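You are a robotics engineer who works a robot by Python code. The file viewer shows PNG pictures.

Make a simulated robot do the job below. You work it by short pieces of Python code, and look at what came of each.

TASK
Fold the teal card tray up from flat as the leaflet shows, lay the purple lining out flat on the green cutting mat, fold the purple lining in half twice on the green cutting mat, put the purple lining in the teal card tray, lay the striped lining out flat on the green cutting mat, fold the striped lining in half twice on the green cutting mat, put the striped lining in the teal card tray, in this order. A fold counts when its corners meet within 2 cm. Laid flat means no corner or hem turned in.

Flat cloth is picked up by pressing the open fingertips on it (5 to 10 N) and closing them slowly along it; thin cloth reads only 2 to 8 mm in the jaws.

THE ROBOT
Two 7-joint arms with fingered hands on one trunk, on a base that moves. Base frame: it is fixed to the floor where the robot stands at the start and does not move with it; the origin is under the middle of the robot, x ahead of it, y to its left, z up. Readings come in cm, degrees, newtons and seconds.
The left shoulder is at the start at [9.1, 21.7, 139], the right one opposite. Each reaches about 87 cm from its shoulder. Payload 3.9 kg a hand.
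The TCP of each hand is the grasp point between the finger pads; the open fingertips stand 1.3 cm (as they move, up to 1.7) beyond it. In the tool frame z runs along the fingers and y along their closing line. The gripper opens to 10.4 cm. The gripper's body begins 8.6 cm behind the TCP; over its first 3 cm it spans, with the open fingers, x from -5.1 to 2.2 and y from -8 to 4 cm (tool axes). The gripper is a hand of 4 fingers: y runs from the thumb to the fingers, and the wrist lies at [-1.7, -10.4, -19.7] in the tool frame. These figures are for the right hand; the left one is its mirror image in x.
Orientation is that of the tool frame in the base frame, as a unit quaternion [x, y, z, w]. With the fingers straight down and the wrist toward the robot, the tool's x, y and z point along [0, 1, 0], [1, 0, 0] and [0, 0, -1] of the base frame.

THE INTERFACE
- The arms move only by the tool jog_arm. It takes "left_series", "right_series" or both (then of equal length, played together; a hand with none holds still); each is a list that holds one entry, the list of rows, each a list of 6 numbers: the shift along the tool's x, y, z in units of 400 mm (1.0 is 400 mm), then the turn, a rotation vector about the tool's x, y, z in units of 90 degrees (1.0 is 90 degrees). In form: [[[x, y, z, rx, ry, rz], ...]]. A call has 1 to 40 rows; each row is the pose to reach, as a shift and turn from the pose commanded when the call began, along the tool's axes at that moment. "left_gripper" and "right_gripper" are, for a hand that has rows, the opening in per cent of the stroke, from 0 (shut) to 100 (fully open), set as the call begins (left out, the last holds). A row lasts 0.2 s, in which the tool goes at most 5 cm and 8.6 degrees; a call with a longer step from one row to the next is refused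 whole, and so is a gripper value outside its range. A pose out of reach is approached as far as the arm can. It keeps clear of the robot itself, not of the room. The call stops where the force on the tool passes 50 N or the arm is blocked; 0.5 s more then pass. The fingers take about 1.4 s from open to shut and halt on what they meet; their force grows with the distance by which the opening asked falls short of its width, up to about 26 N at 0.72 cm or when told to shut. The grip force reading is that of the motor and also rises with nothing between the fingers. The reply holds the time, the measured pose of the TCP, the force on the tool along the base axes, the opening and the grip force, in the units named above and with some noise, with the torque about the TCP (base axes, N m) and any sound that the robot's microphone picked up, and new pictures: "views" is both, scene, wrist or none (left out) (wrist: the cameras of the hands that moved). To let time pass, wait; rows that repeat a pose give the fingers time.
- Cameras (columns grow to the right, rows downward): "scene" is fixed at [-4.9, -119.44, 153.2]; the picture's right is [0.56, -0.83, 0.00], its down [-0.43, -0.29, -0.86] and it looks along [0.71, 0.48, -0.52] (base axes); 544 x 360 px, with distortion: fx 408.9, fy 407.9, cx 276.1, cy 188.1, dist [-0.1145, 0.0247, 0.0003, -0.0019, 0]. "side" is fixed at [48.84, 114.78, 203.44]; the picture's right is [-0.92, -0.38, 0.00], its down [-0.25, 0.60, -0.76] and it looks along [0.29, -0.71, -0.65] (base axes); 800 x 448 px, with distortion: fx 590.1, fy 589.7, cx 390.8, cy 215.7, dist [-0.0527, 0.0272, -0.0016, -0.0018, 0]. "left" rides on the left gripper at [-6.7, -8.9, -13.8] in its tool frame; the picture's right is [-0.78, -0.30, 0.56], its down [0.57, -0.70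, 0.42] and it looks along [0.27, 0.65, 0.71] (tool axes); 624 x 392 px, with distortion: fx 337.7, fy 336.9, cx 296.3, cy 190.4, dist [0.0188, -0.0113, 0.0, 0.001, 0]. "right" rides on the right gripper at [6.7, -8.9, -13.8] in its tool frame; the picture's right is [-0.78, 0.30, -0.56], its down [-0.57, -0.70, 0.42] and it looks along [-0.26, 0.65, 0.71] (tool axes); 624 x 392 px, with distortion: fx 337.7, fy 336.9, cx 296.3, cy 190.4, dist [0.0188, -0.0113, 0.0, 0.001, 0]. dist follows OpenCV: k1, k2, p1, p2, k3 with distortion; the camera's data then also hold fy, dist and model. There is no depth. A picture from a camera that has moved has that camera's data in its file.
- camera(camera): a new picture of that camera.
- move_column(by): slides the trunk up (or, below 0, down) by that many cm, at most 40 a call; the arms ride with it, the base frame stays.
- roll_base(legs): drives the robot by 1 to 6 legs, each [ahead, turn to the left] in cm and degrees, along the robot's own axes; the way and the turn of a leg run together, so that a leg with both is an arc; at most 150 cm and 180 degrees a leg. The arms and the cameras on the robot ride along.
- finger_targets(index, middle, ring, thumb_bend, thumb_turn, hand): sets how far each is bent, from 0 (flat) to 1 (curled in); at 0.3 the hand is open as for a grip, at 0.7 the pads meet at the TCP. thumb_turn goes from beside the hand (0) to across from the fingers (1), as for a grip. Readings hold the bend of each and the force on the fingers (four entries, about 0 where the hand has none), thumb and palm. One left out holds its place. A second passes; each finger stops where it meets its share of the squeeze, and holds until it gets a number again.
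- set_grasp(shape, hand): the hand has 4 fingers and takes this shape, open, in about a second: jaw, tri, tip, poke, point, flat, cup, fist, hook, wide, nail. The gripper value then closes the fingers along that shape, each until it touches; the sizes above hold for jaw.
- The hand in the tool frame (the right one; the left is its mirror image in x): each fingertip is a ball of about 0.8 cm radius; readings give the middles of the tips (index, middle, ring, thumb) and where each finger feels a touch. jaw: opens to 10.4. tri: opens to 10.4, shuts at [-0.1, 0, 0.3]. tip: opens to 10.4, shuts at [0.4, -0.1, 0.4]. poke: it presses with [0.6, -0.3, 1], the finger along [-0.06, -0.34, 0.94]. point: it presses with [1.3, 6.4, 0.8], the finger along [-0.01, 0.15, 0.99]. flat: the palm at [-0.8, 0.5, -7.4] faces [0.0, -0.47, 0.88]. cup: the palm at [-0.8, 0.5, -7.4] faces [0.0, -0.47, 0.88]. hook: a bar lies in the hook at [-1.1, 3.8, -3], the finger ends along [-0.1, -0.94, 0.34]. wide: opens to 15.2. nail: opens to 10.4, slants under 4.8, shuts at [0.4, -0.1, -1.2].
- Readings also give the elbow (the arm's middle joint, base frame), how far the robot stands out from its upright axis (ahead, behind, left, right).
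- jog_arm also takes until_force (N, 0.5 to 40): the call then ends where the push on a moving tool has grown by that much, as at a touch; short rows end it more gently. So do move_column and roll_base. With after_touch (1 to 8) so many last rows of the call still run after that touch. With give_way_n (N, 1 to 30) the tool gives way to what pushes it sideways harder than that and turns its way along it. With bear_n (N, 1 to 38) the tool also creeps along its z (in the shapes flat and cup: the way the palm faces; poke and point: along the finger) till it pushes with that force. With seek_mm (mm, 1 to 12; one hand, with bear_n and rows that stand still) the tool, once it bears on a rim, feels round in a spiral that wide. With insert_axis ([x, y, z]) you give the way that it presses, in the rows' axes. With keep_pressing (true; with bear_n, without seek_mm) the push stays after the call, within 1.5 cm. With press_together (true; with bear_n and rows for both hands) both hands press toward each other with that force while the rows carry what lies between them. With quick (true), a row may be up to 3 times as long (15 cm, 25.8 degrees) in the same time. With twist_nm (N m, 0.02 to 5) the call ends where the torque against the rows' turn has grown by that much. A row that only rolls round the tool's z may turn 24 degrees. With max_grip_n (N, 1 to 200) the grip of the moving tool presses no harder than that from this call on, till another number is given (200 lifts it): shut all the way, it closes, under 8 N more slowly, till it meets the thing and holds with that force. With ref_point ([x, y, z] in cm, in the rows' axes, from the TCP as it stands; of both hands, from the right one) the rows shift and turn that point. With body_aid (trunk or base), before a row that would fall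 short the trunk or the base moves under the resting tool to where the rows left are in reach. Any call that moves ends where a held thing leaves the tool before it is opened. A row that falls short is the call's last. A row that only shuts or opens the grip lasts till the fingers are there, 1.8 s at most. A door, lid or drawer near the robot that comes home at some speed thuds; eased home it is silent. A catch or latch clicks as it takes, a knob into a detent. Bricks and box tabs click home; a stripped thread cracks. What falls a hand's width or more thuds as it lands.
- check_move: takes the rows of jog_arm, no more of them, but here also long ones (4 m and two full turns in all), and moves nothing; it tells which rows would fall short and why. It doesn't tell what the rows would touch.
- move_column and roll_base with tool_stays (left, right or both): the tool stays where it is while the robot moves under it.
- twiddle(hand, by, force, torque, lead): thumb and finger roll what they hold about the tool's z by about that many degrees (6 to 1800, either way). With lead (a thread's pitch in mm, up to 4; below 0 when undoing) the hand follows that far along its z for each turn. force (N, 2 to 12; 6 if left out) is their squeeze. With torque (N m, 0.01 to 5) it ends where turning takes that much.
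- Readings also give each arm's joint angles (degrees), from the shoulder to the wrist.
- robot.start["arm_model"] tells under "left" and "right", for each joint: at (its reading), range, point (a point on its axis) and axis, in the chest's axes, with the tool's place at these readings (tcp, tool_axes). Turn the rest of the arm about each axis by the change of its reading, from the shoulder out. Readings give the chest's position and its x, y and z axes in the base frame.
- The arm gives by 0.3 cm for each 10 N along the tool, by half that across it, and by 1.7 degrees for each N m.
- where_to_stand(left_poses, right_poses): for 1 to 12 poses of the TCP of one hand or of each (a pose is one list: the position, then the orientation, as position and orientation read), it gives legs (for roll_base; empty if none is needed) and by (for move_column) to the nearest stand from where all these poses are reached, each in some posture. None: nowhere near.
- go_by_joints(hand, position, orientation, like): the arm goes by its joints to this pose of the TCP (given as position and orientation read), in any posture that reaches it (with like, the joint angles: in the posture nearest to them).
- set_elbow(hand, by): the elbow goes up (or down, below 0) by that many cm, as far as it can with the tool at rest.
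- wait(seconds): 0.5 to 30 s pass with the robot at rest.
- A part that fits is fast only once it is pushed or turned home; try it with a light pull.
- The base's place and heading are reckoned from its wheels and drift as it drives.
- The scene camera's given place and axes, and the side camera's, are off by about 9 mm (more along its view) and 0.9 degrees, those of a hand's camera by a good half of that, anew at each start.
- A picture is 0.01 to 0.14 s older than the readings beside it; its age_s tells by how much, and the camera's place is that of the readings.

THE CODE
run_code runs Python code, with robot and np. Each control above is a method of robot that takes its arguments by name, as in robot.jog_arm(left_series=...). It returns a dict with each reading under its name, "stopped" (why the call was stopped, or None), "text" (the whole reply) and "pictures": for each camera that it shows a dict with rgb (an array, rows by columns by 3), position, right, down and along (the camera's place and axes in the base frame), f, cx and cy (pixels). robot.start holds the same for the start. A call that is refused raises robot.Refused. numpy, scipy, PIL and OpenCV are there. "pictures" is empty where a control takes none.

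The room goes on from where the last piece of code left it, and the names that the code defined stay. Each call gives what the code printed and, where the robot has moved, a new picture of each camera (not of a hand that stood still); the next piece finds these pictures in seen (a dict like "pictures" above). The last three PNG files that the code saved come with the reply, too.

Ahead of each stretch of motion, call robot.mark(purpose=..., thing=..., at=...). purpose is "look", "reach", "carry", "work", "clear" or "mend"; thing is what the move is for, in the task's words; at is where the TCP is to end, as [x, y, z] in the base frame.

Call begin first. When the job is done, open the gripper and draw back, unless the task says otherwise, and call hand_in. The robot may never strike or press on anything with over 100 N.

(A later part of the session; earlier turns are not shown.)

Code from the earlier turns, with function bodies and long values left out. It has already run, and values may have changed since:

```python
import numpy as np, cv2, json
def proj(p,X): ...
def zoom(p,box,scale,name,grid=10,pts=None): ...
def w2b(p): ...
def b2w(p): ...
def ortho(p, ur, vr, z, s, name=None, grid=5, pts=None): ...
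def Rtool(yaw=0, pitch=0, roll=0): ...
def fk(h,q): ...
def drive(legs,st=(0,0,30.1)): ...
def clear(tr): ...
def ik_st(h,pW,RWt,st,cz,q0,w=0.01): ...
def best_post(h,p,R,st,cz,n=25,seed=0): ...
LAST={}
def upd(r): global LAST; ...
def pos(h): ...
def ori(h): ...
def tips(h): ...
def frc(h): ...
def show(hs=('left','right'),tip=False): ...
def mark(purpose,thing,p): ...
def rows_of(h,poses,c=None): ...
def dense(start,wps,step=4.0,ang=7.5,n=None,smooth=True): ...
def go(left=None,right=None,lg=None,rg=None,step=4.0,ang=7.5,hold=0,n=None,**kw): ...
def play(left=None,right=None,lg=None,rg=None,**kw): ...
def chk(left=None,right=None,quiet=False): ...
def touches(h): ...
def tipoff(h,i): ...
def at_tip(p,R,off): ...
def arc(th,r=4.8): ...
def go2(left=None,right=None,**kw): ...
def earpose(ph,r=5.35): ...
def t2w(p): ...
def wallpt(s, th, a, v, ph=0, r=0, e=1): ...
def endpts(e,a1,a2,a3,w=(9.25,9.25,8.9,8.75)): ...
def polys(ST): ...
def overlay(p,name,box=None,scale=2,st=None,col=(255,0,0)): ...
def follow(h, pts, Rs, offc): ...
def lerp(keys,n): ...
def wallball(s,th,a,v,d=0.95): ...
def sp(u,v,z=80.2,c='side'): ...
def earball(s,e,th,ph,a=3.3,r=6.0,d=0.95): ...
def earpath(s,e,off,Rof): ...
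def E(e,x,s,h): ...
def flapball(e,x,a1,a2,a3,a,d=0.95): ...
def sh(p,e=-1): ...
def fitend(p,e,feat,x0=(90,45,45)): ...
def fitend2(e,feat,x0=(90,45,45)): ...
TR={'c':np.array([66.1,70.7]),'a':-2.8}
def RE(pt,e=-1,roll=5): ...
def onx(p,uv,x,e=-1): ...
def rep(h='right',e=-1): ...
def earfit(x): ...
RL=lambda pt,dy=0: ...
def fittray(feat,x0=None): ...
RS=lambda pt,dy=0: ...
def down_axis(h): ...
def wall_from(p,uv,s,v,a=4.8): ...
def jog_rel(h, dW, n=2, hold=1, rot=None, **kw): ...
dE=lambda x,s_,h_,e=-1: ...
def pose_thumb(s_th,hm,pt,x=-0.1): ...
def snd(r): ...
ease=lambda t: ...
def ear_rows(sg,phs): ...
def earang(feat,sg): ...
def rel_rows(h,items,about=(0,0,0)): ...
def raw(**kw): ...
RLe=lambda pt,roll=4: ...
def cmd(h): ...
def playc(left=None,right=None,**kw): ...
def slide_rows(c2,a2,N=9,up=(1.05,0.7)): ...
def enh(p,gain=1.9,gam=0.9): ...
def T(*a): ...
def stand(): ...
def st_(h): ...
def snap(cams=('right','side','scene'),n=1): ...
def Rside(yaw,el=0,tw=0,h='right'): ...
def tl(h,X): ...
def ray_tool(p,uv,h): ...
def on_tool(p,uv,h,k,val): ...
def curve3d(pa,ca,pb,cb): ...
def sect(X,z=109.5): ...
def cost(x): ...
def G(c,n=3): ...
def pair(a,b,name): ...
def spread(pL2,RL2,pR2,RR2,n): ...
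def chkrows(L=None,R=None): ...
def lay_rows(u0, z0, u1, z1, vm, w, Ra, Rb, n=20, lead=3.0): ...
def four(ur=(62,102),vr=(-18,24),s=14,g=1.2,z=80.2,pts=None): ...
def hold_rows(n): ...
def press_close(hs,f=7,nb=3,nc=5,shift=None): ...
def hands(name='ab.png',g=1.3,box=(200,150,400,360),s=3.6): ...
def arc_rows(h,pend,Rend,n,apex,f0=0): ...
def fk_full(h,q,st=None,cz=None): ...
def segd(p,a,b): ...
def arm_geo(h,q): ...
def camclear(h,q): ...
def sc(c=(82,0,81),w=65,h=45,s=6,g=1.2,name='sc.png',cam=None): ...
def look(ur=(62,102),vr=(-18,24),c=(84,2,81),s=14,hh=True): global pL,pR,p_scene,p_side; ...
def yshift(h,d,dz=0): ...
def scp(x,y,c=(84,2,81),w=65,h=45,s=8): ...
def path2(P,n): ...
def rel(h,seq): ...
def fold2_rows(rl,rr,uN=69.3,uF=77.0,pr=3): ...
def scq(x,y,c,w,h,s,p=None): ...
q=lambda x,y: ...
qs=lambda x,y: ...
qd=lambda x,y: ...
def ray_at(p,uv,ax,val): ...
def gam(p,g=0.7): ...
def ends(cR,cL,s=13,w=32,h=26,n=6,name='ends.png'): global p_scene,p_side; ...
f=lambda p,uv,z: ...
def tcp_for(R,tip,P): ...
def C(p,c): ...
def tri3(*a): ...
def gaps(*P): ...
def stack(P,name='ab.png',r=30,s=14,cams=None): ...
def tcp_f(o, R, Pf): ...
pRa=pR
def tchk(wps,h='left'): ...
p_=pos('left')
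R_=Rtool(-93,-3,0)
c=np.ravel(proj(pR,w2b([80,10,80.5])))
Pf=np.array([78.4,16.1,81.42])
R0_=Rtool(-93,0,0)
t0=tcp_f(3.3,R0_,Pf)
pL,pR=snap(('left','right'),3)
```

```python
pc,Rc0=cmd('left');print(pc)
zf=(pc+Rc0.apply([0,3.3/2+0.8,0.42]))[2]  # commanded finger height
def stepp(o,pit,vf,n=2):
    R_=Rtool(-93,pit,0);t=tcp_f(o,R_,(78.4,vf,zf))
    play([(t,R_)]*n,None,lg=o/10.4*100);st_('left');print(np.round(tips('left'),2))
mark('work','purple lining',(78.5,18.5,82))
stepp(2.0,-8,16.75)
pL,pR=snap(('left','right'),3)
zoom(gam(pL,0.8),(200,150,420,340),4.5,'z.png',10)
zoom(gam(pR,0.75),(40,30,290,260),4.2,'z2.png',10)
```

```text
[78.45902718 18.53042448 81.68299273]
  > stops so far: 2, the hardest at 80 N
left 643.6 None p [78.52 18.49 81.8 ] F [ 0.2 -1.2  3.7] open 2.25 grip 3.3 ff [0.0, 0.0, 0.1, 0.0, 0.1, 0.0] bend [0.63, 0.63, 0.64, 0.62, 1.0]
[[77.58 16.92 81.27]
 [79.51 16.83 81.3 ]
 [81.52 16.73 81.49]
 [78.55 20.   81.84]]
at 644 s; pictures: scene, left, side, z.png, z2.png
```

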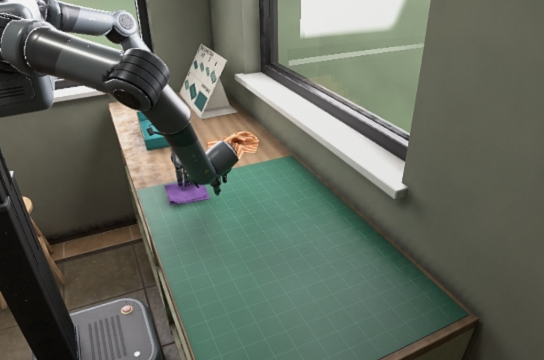

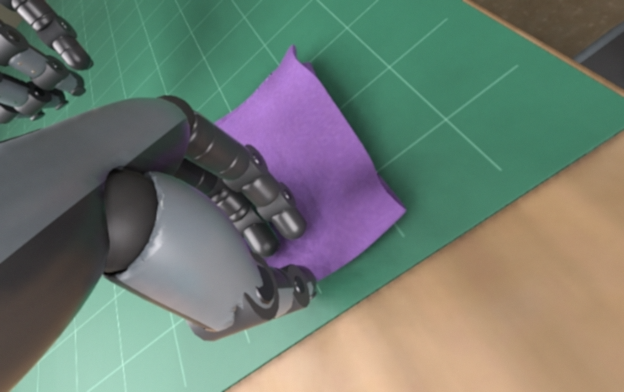

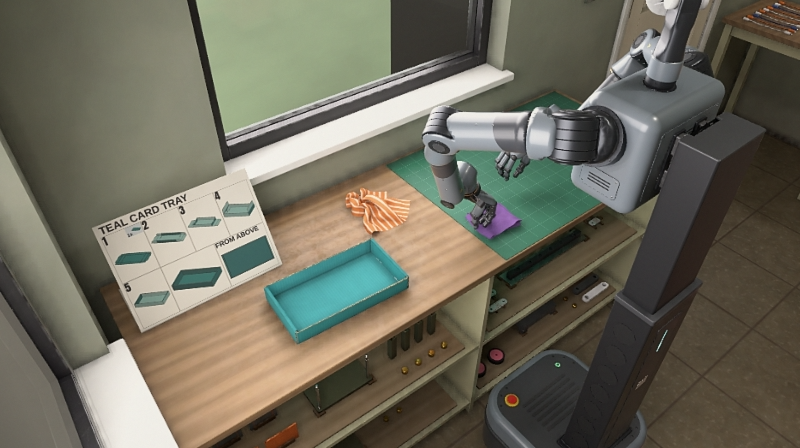

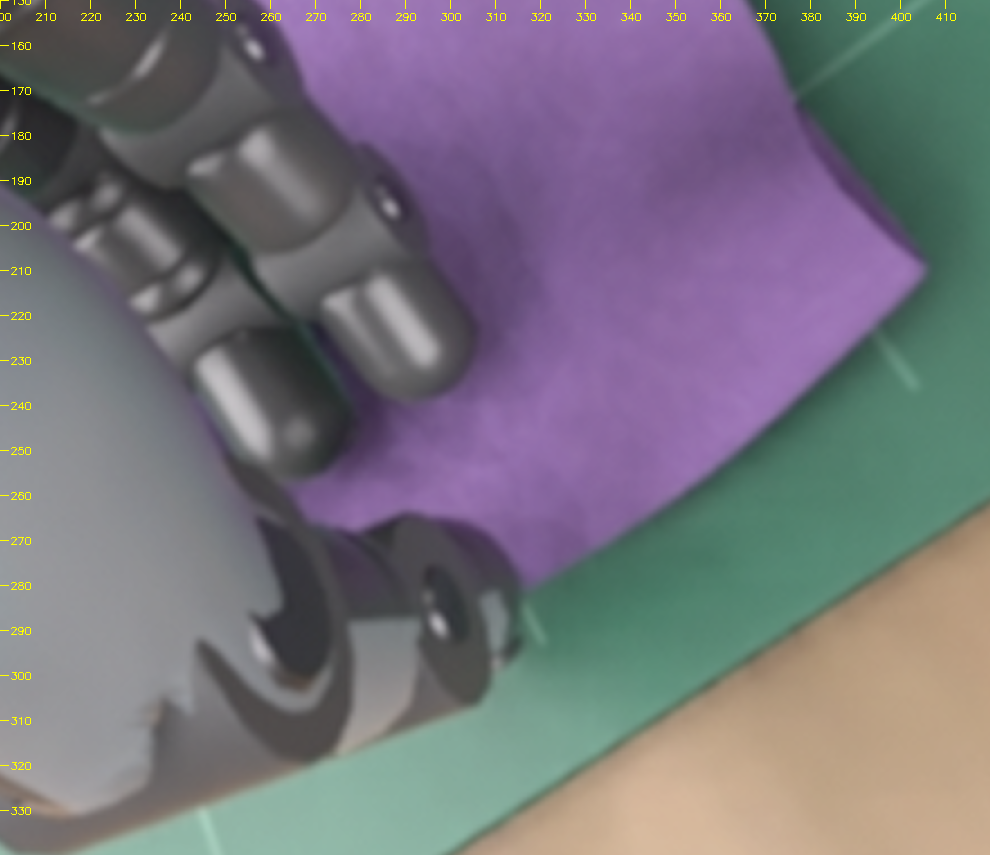

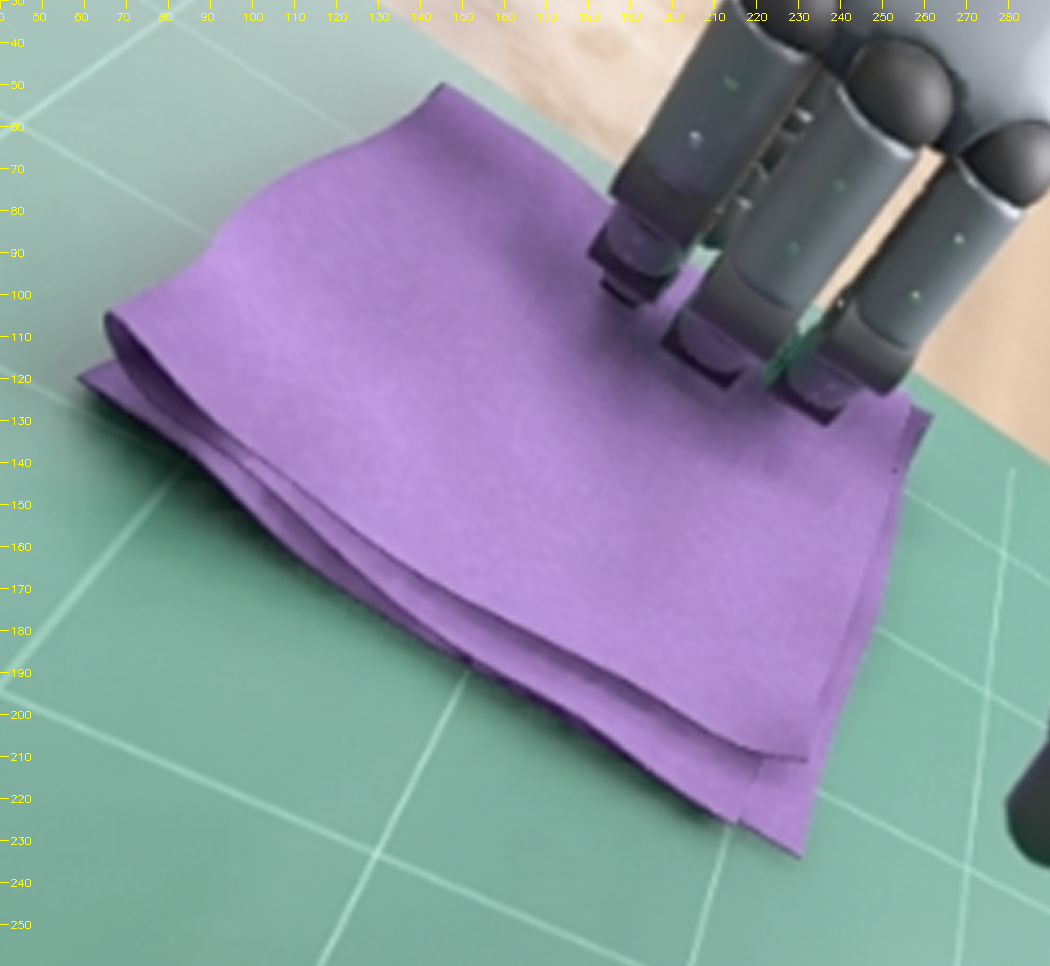

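```python
pL=G('left',6);p_side=G('side',6)
zoom(enh(pL,1.3),(240,210,360,320),8,'z.png',10)
for uv in ((317,281),(340,268),(406,210)):
    print([ray_at(pL,uv,2,z) for z in (80.4,81,81.6)])
c=np.ravel(proj(p_side,w2b([78,19,81])));zoom(gam(p_side,0.8),(c[0]-28,c[1]-24,c[0]+28,c[1]+24),16,'z2.png',10)
print(proj(pL,w2b(tips('left'))))
```

```text
[array([78.1, 20.1, 80.4]), array([77.9, 20.3, 81. ]), array([77.7, 20.5, 81.6])]
[array([76.7, 20.2, 80.4]), array([76.5, 20.4, 81. ]), array([76.3, 20.6, 81.6])]
[array([72.4, 19.8, 80.4]), array([72.4, 20. , 81. ]), array([72.4, 20.2, 81.6])]
[[291.19523452 223.1932481 ]
 [264.07489631 242.36604727]
 [235.36825693 260.60687035]
 [295.57363891 281.44672667]]
at 644 s; pictures: z.png, z2.png
```

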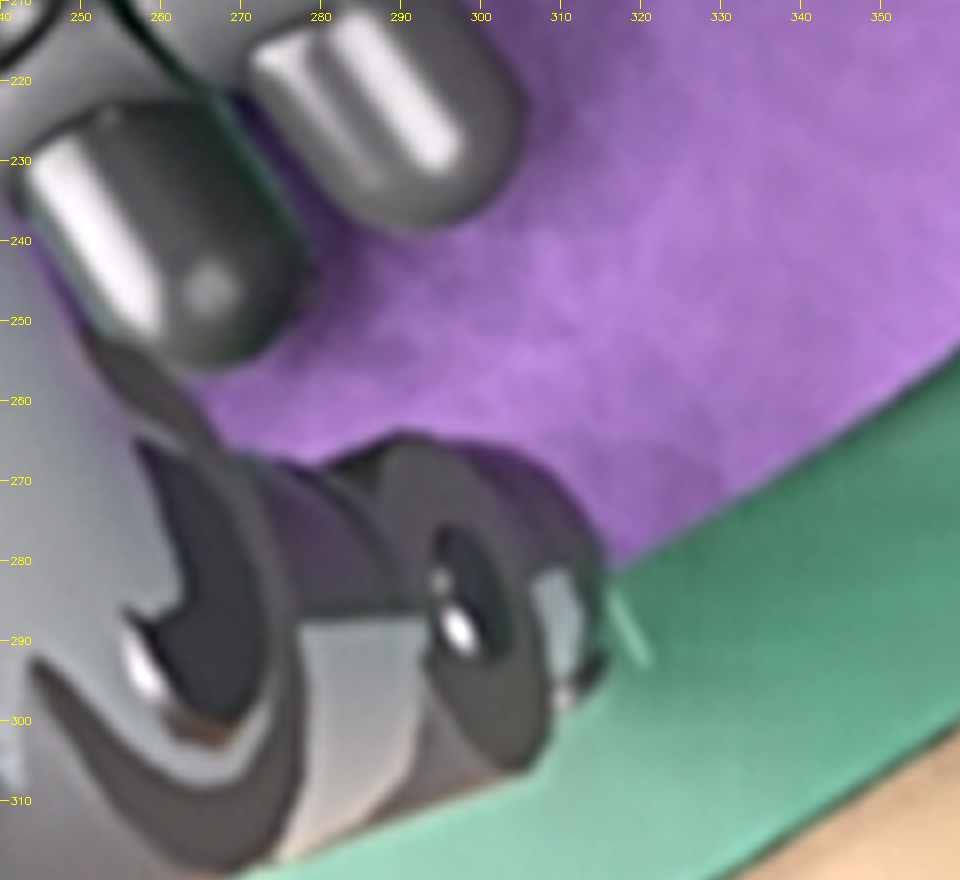

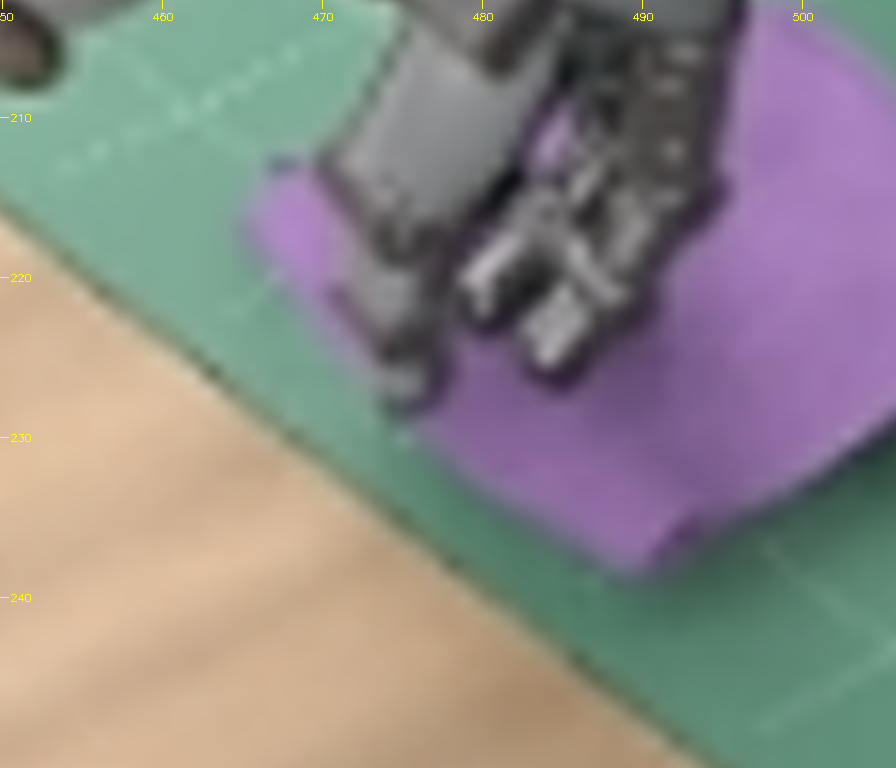

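```python
pf0=np.array([78.5,16.85]);cc_=np.array([72.3,8.35])
def drag_rows(n=16,o=4.2,th=89,dz=0.0):
    out=[]
    for k in range(1,n+1):
        f=0.5*ease(k/n)+0.5*k/n;a=np.radians(th*f)
        q=cc_+np.array([[np.cos(a),-np.sin(a)],[np.sin(a),np.cos(a)]])@(pf0-cc_)
        R_=Rtool(-93+th*f,-8+4*min(1,k/4),0)
        out.append((tcp_f(o,R_,(q[0],q[1],zf+dz)),R_))
    return out,q
rows,q=drag_rows();print(q,np.round(rows[0][0],2),np.round(rows[-1][0],2),np.round(cmd('left')[0],2))
ext=[(tcp_f(4.2,Rtool(-4,p_,0),(q[0],q[1],zf)),Rtool(-4,p_,0)) for p_ in (2,8,14,20,25)]
print(chkrows(rows+ext))
# front edge of the bench in the pictures
ortho(enh(p_side,1.1),(56,80),(0,30),80.1,30,'z.png');ortho(enh(pL,1.2),(56,80),(0,30),80.1,30,'z2.png')
```

```text
[63.90949951 14.69740116] [77.99 20.02 82.02] [61.05 14.9  81.87] [78.52 18.52 81.69]
True
at 644 s; pictures: scene, side, z.png, z2.png
```

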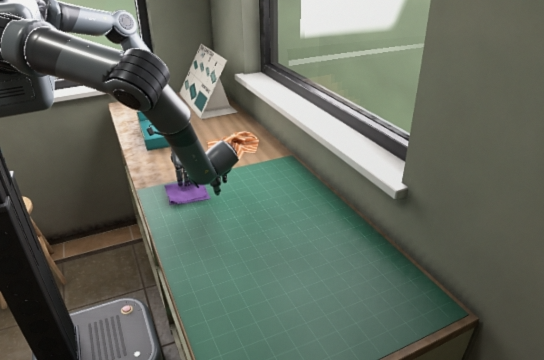

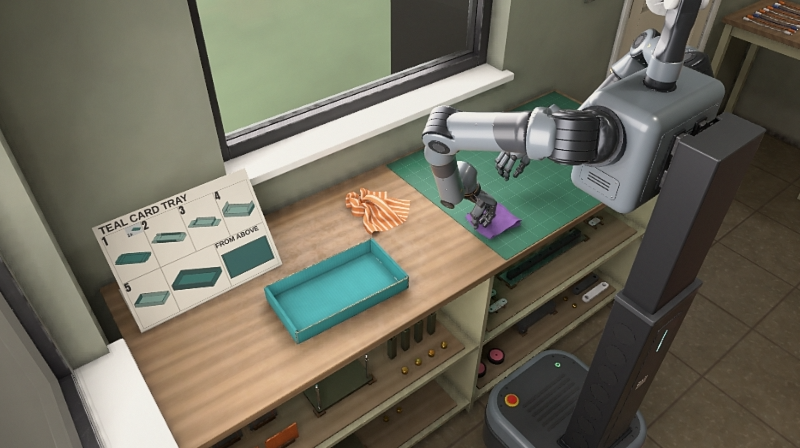

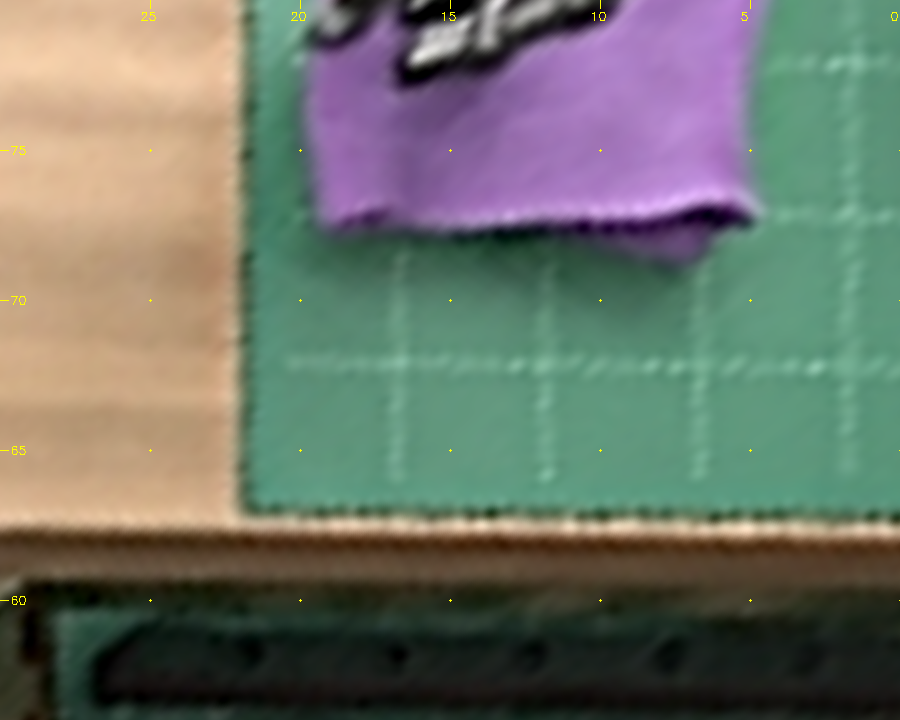

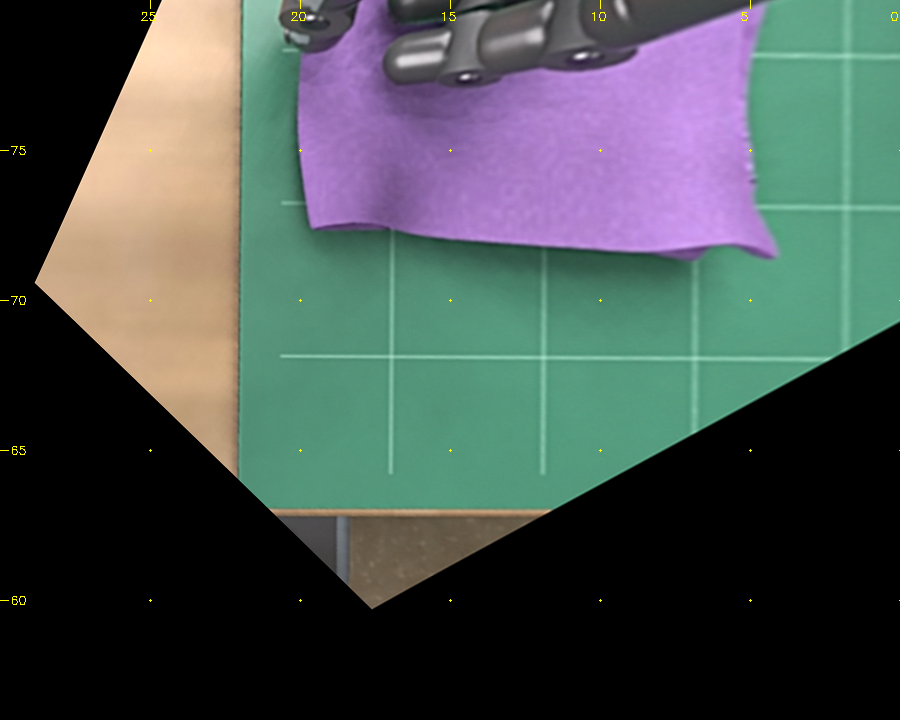

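```python
def drag_rows(a0,a1,n,o=2.0,pit=-8):
    out=[];z0=(cmd('left')[0]+cmd('left')[1].apply([0,o/2+0.8,0.42]))[2]
    for k in range(1,n+1):
        f=0.4*ease(k/n)+0.6*k/n;th=a0+(a1-a0)*f;a=np.radians(th)
        q=cc_+np.array([[np.cos(a),-np.sin(a)],[np.sin(a),np.cos(a)]])@(pf0-cc_)
        R_=Rtool(-93+th,pit,0)
        out.append((tcp_f(o,R_,(q[0],q[1],z0)),R_))
    return out,q
rows,q=drag_rows(0,40,8)
mark('work','purple lining',drag_rows(0,89,8)[0][-1][0])
play(rows,None,bear_n=3.5);st_('left');print(np.round(tips('left'),2))
pL,pR,p_side,p_scene=snap(('left','right','side','scene'),3)
four((60,92),(-2,28),16)
```

```text
> stops so far: 2, the hardest at 80 N
left 645.8 None p [70.49 20.1  82.  ] F [0.2 0.1 2. ] open 2.0 grip 0.1 ff [0.0, 0.0, 0.0, 0.1, 0.0, 0.1] bend [0.62, 0.62, 0.62, 0.62, 1.0]
[[70.91 18.28 81.33]
 [72.46 19.42 81.37]
 [74.02 20.57 81.65]
 [69.29 21.62 81.93]]
at 646 s; pictures: scene, left, side, four.png
```

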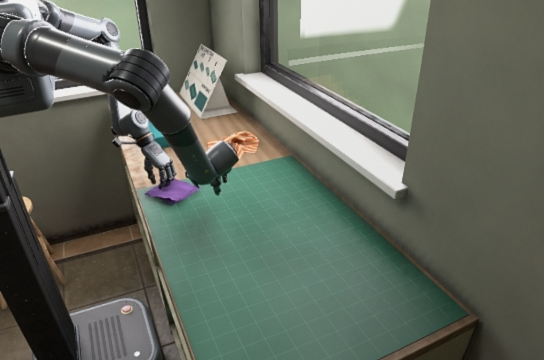

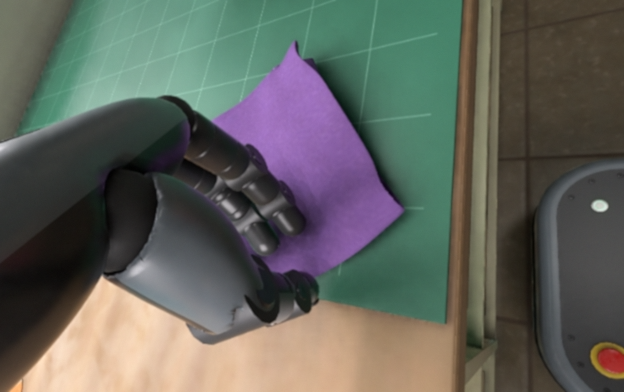

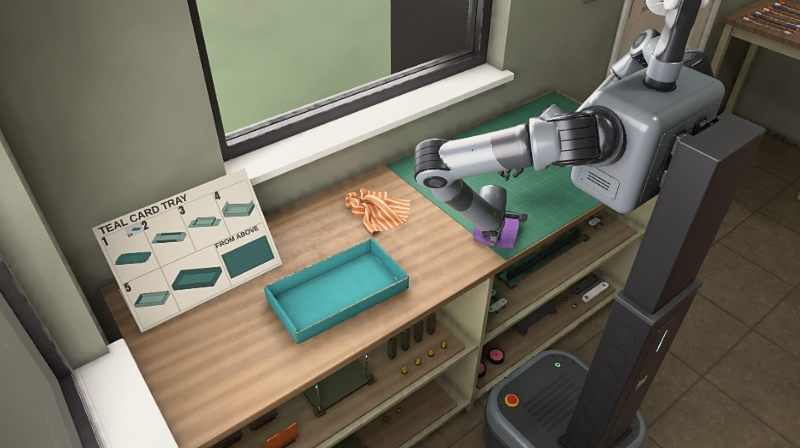

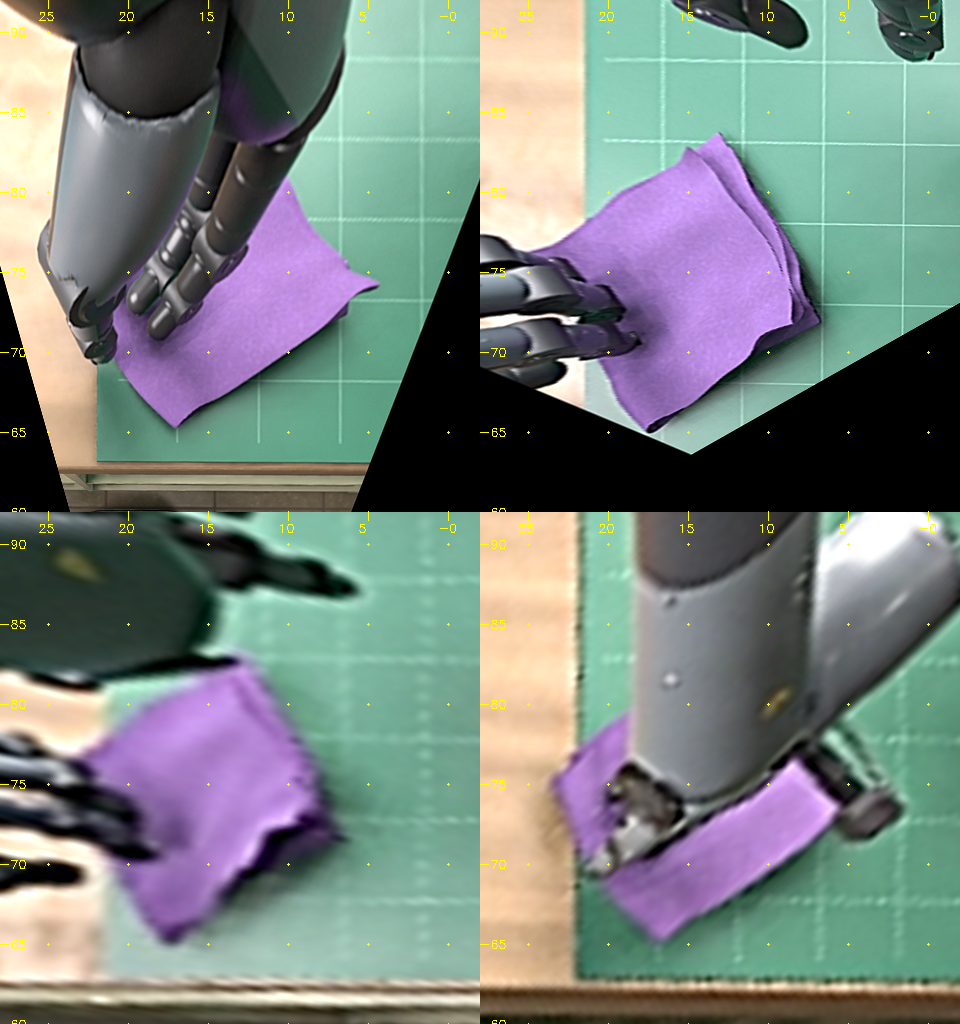

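```python
pR=G('right',6)
zoom(gam(pR,0.75),(40,0,290,220),4.2,'z2.png',10)
```

```text
at 646 s; pictures: z2.png
```

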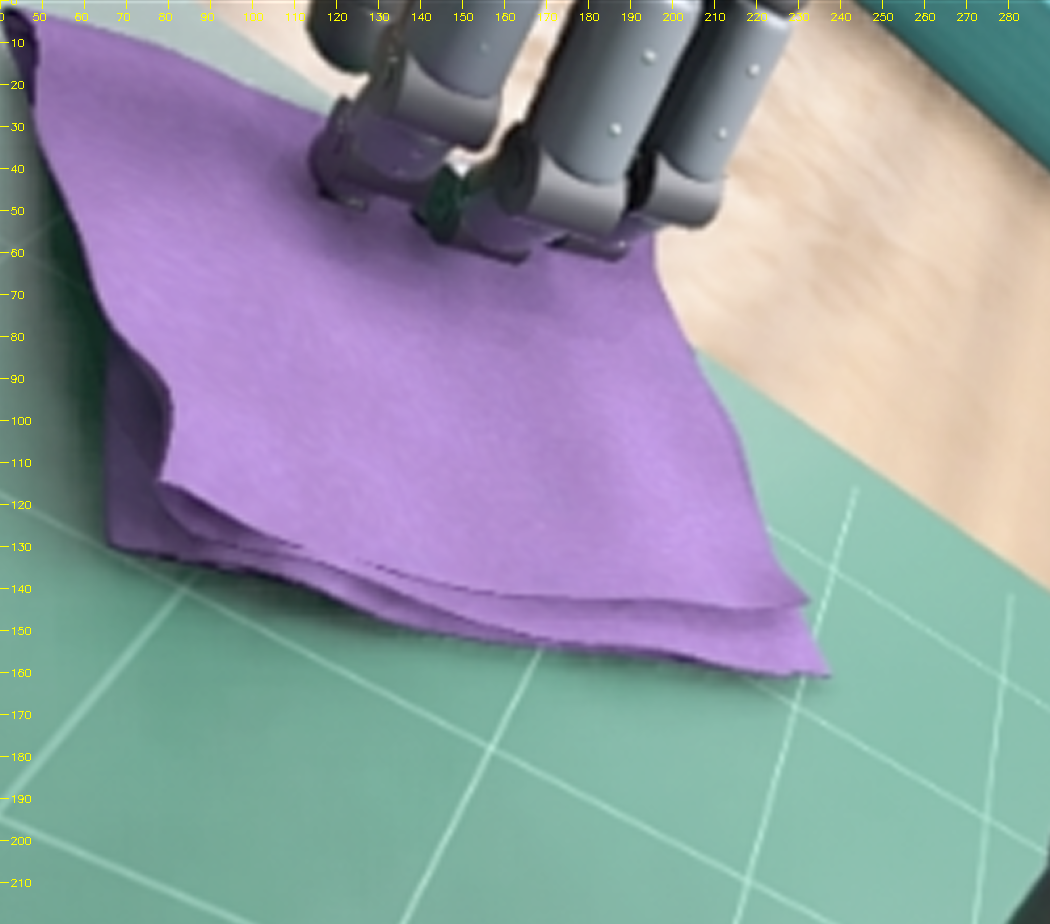

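```python
c=(232,152);zoom(gam(pR,0.8),(c[0]-30,c[1]-25,c[0]+20,c[1]+20),20,'z2.png',10)
def packframe(P,th):
    a=np.radians(-th);return np.array([[np.cos(a),-np.sin(a)],[np.sin(a),np.cos(a)]])@(np.array(P[:2])-cc_)+cc_
for nm,uv,z in (('A',(232.5,143),81.3),('B',(230,160.5),80.5),('C',(237.5,161),80.25),('nearTop',(78,114.5),81.7),('nearBot',(66,129.5),80.3)):
    P=ray_at(pR,uv,2,z);print(nm,P,np.round(packframe(P,40),2))
for nm,uv,z in (('A',(232.5,211),81.3),('B',(216,226.5),80.5),('C',(230.7,234),80.25),('nearTop',(65.5,104.5),81.7),('nearBot',(58.5,120),80.3)):
    print('before',nm,ray_at(pRa,uv,2,z))
```

```text
A [82.4 13.5 81.3] [83.35  5.8 ]
B [82.9 12.2 80.5] [82.89  4.49]
C [83.7 13.  80.2] [84.02  4.58]
nearTop [72.1  6.9 81.7] [71.21  7.37]
nearBot [71.9  6.7 80.3] [70.93  7.34]
before A [83.9  6.2 81.3]
before B [83.2  4.8 80.5]
before C [84.6  5.  80.2]
before nearTop [71.3  7.3 81.7]
before nearBot [71.3  7.2 80.3]
at 646 s; pictures: z2.png
```

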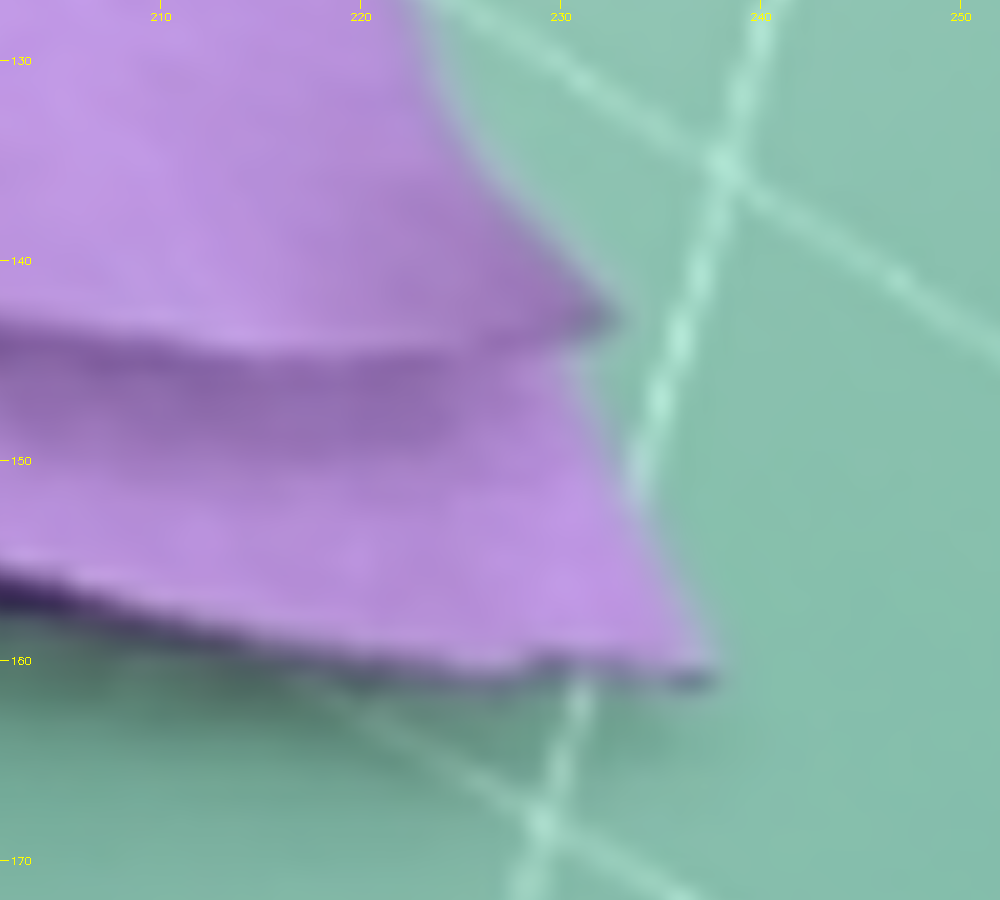

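```python
rows,q=drag_rows(40,89,10)
play(rows,None,bear_n=3.5);st_('left');print(np.round(tips('left'),2))
pL,pR,p_side,p_scene=snap(('left','right','side','scene'),3)
four((55,87),(-2,28),16)
```

```text
> stops so far: 2, the hardest at 80 N
left 648.2 None p [62.17 14.86 81.91] F [0.5 0.2 1.1] open 2.12 grip 0.1 ff [0.1, 0.0, 0.0, 0.0, 0.1, 0.0] bend [0.62, 0.63, 0.62, 0.62, 1.0]
[[63.81 13.97 81.24]
 [64.03 15.88 81.32]
 [64.14 17.81 81.54]
 [60.23 14.96 81.84]]
at 648 s; pictures: scene, left, side, four.png
```

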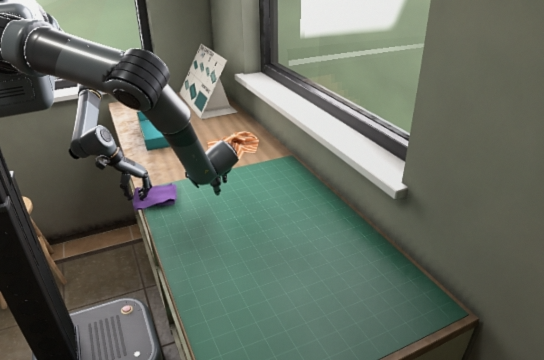

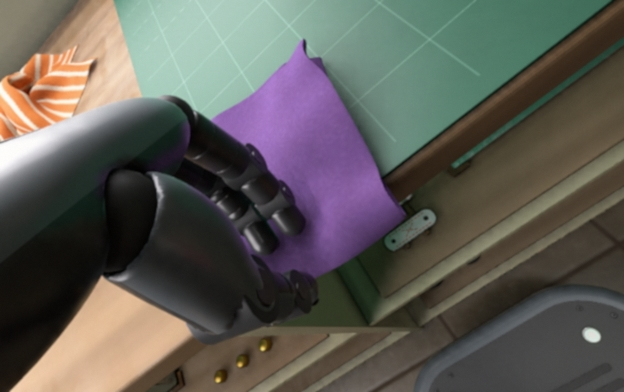

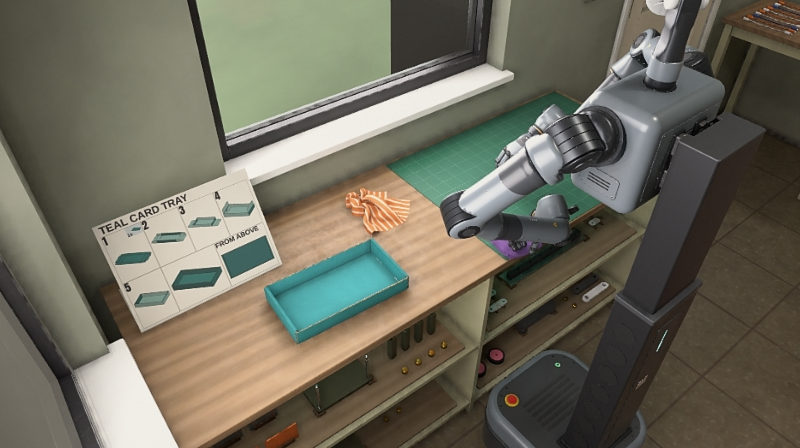

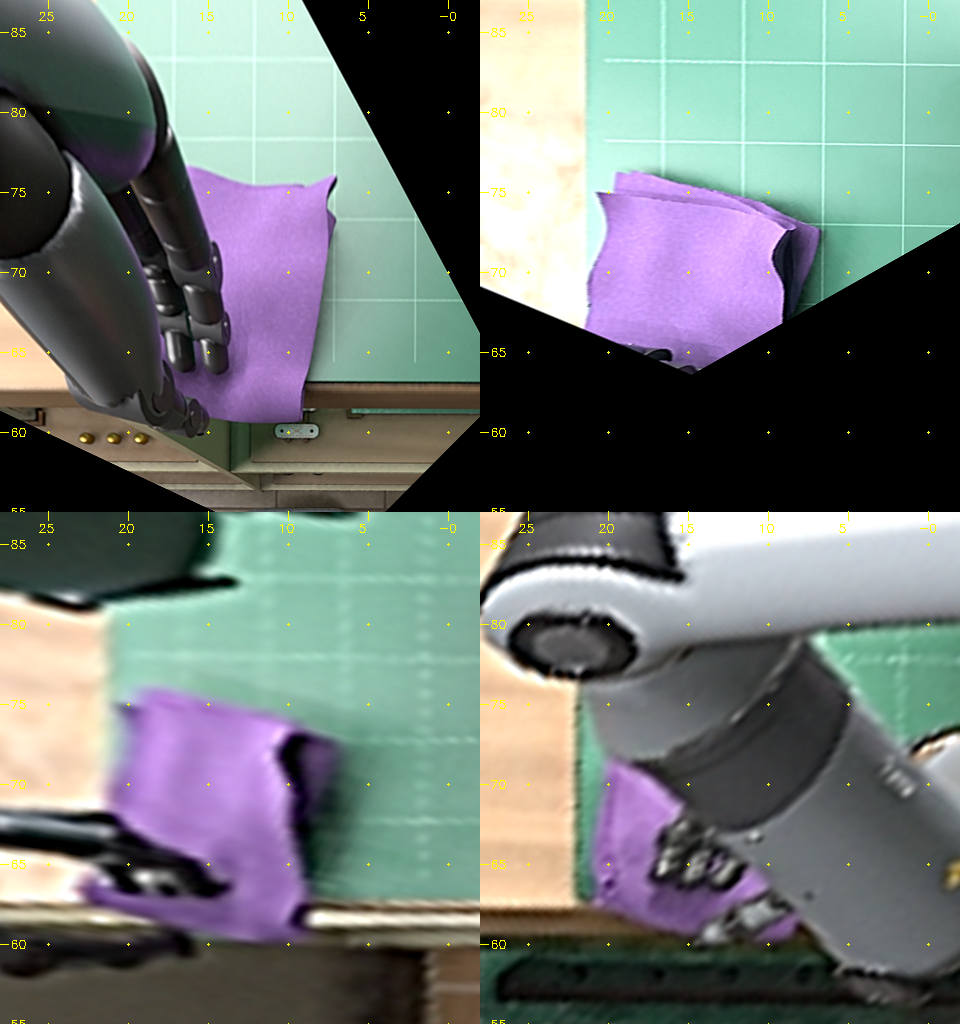

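```python
def pitch_rows(p0,p1,u0,u1,n,o=2.0,yaw=-4):
    pc,Rc0=cmd('left');f0=pc+Rc0.apply([0,o/2+0.8,0.42]);out=[]
    for k in range(1,n+1):
        f=k/n;R_=Rtool(yaw,p0+(p1-p0)*f,0)
        out.append((tcp_f(o,R_,(f0[0]+(u1-u0)*f,f0[1],f0[2])),R_))
    return out
rows=pitch_rows(-8,33,0,-0.3,7)
print(chkrows(rows))
mark('reach','purple lining',rows[-1][0])
r=upd(robot.finger_targets(thumb_bend=0.5,hand='left'));st_('left');print(np.round(tips('left'),2))
rows=pitch_rows(-8,33,0,-0.3,7)
play(rows,None,bear_n=3);st_('left');print(np.round(tips('left'),2))
pL,p_scene=snap(('left','scene'),3)
zoom(gam(pL,0.7),(200,130,440,340),4.2,'z.png',10);sc((62,14,81),w=25,h=20,s=20,g=1.2)
```

```text
True
left 649.1 None p [62.2  14.89 81.92] F [-0.3 -0.3  0.6] open 3.89 grip 0.1 ff [0.1, 0.0, 0.0, 0.0, 0.0, 0.0] bend [0.63, 0.62, 0.62, 0.54, 1.0]
[[63.84 13.99 81.25]
 [63.98 15.86 81.31]
 [64.17 17.84 81.55]
 [58.76 15.46 82.15]]
  > stops so far: 2, the hardest at 80 N
left 651.0 None p [61.82 14.93 80.75] F [ 0.1 -0.   1.3] open 3.87 grip 0.0 ff [0.0, 0.1, 0.0, 0.0, 0.0, 0.0] bend [0.62, 0.62, 0.62, 0.54, 1.0]
[[63.48 14.02 81.37]
 [63.58 15.89 81.43]
 [63.6  17.88 81.67]
 [59.09 15.47 78.64]]
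at 651 s; pictures: scene, left, side, z.png, sc.png
```

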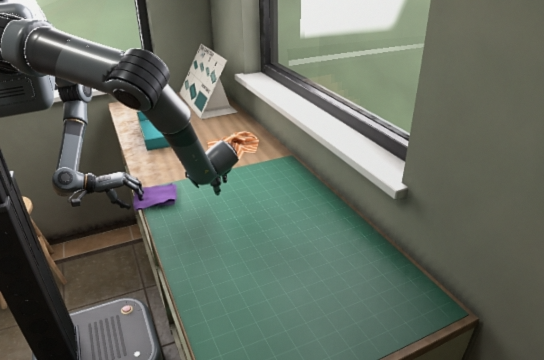

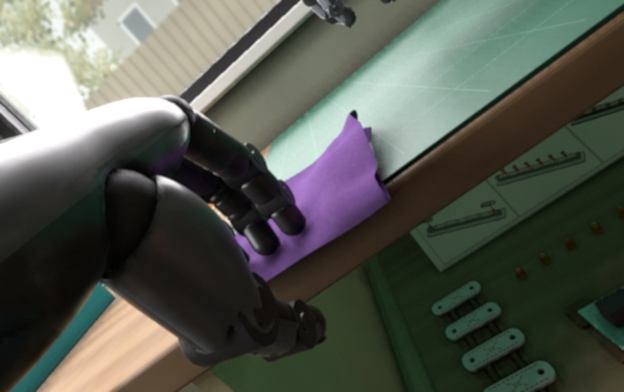

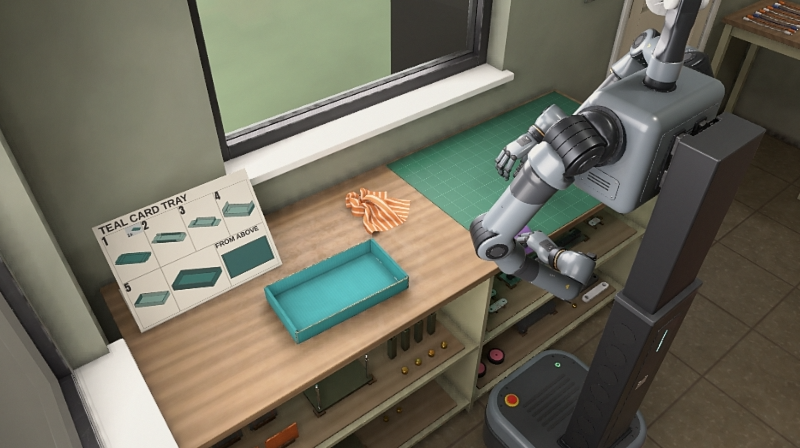

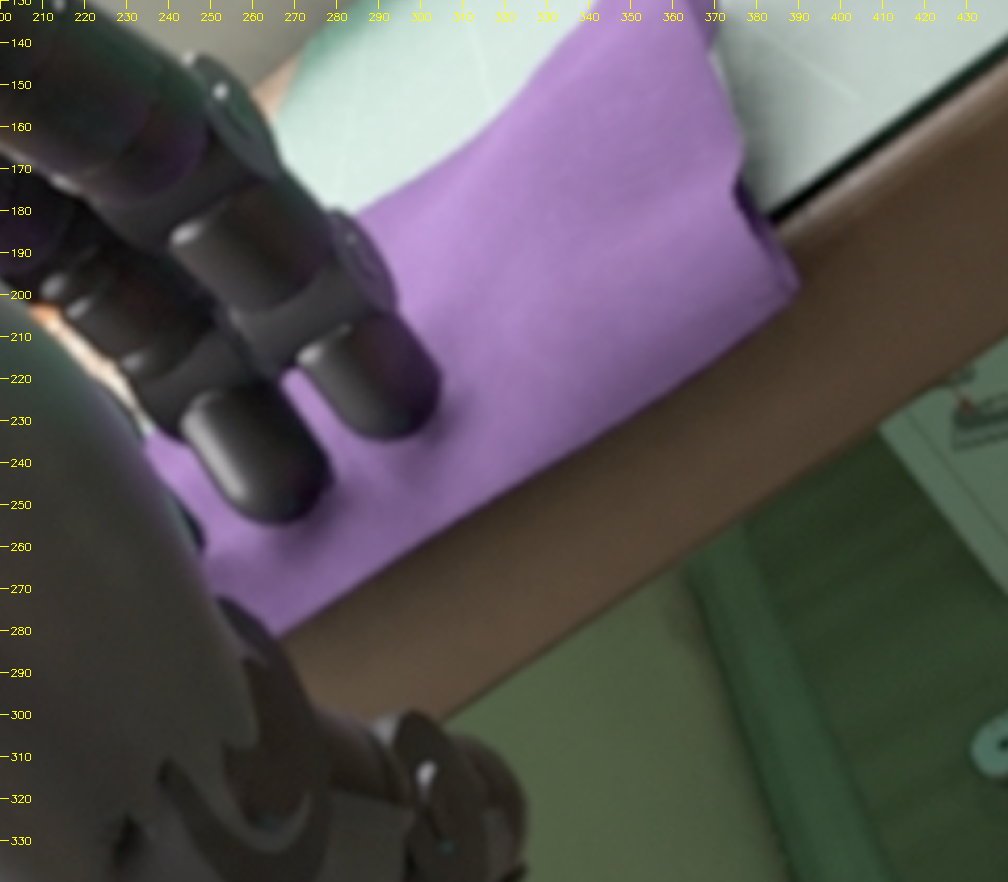

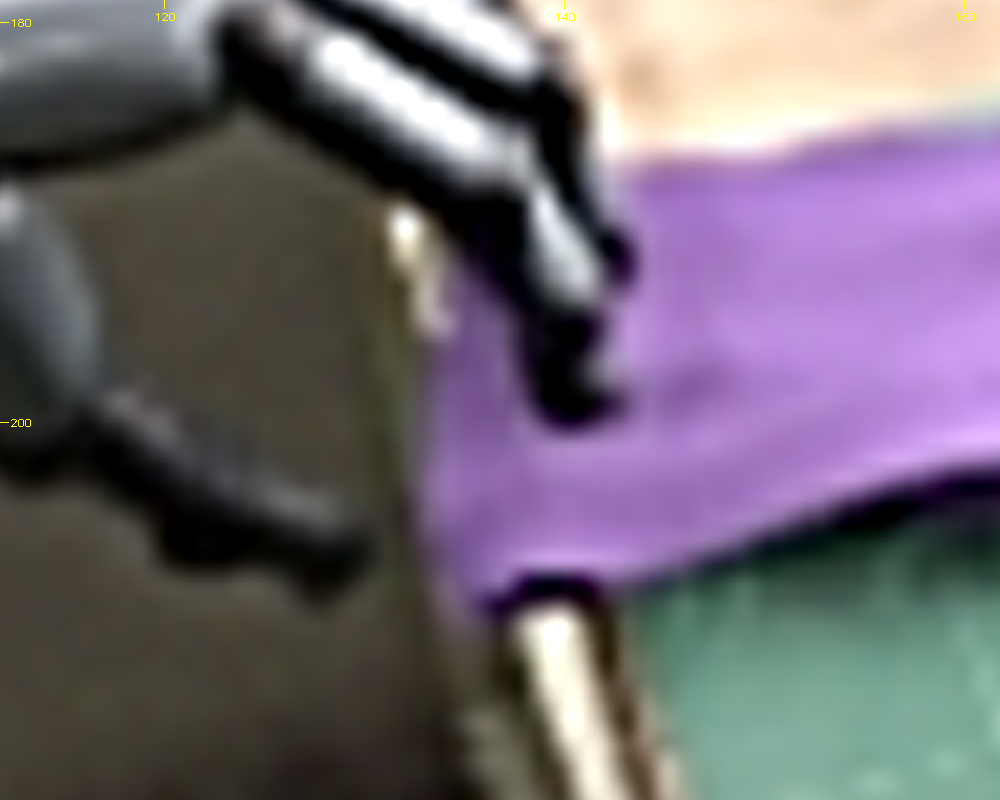

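```python
for uv in ((267,281),(290,266),(330,240),(389,199)):
    for u in (61.0,61.5,62.0):
        P=ray_at(pL,uv,0,u);print(uv,P,np.round(proj(p_scene,w2b(P)).ravel(),1))
print(np.round(proj(p_scene,w2b(tips('left'))),1))
print(np.round(proj(p_scene,w2b([[62.7,5,80],[62.7,8,80],[63,5,80.15]])),1))
print(b2w(np.array(pL['position'])))
```

```text
(267, 281) [61.  16.4 80.5] [132.8 197.3]
(267, 281) [61.5 16.6 80.3] [134.4 197.2]
(267, 281) [62.  16.9 80. ] [135.9 197.1]
(290, 266) [61.  15.  80.4] [133.6 199.6]
(290, 266) [61.5 15.2 80.2] [135.1 199.5]
(290, 266) [62.  15.4 80. ] [136.6 199.3]
(330, 240) [61.  12.6 80.3] [134.8 203.5]
(330, 240) [61.5 12.7 80.1] [136.4 203.5]
(330, 240) [62.  12.8 79.8] [138.1 203.7]
(389, 199) [61.   9.2 80.2] [136.7 209. ]
(389, 199) [61.5  9.2 80. ] [138.3 209.2]
(389, 199) [62.   9.2 79.8] [140.  209.3]
[[141.1 196.8]
 [140.4 193.9]
 [139.3 190.4]
 [128.6 204.8]]
[[144.5 215. ]
 [142.8 210.1]
 [145.4 214.4]]
[46.3690086   9.23939237 87.00500433]
at 651 s; pictures: none, as the robot has not moved
```

```python
mark('work','purple lining',(62.5,14.9,81.6))
p_,R_=cmd('left')
rows=[(p_,R_)]+pitch_rows(33,14,0,0.3,3)
play(rows,None,lg=18,bear_n=2.5);st_('left');print(np.round(tips('left'),2))
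pL,p_scene=snap(('left','scene'),3)
zoom(gam(pL,0.7),(200,130,440,340),4.2,'z.png',10);sc((62,14,81),w=25,h=20,s=20,g=1.2)
```

```text
> stops so far: 2, the hardest at 80 N
left 653.0 None p [62.11 14.81 81.39] F [-0.2  0.6  6.4] open 1.94 grip 0.1 ff [0.0, 0.0, 0.0, 0.0, 0.1, 0.0] bend [0.63, 0.63, 0.63, 0.63, 1.0]
[[63.74 13.82 81.42]
 [63.94 15.89 81.45]
 [64.01 17.83 81.69]
 [60.47 14.96 80.66]]
at 653 s; pictures: scene, left, side, z.png, sc.png
```

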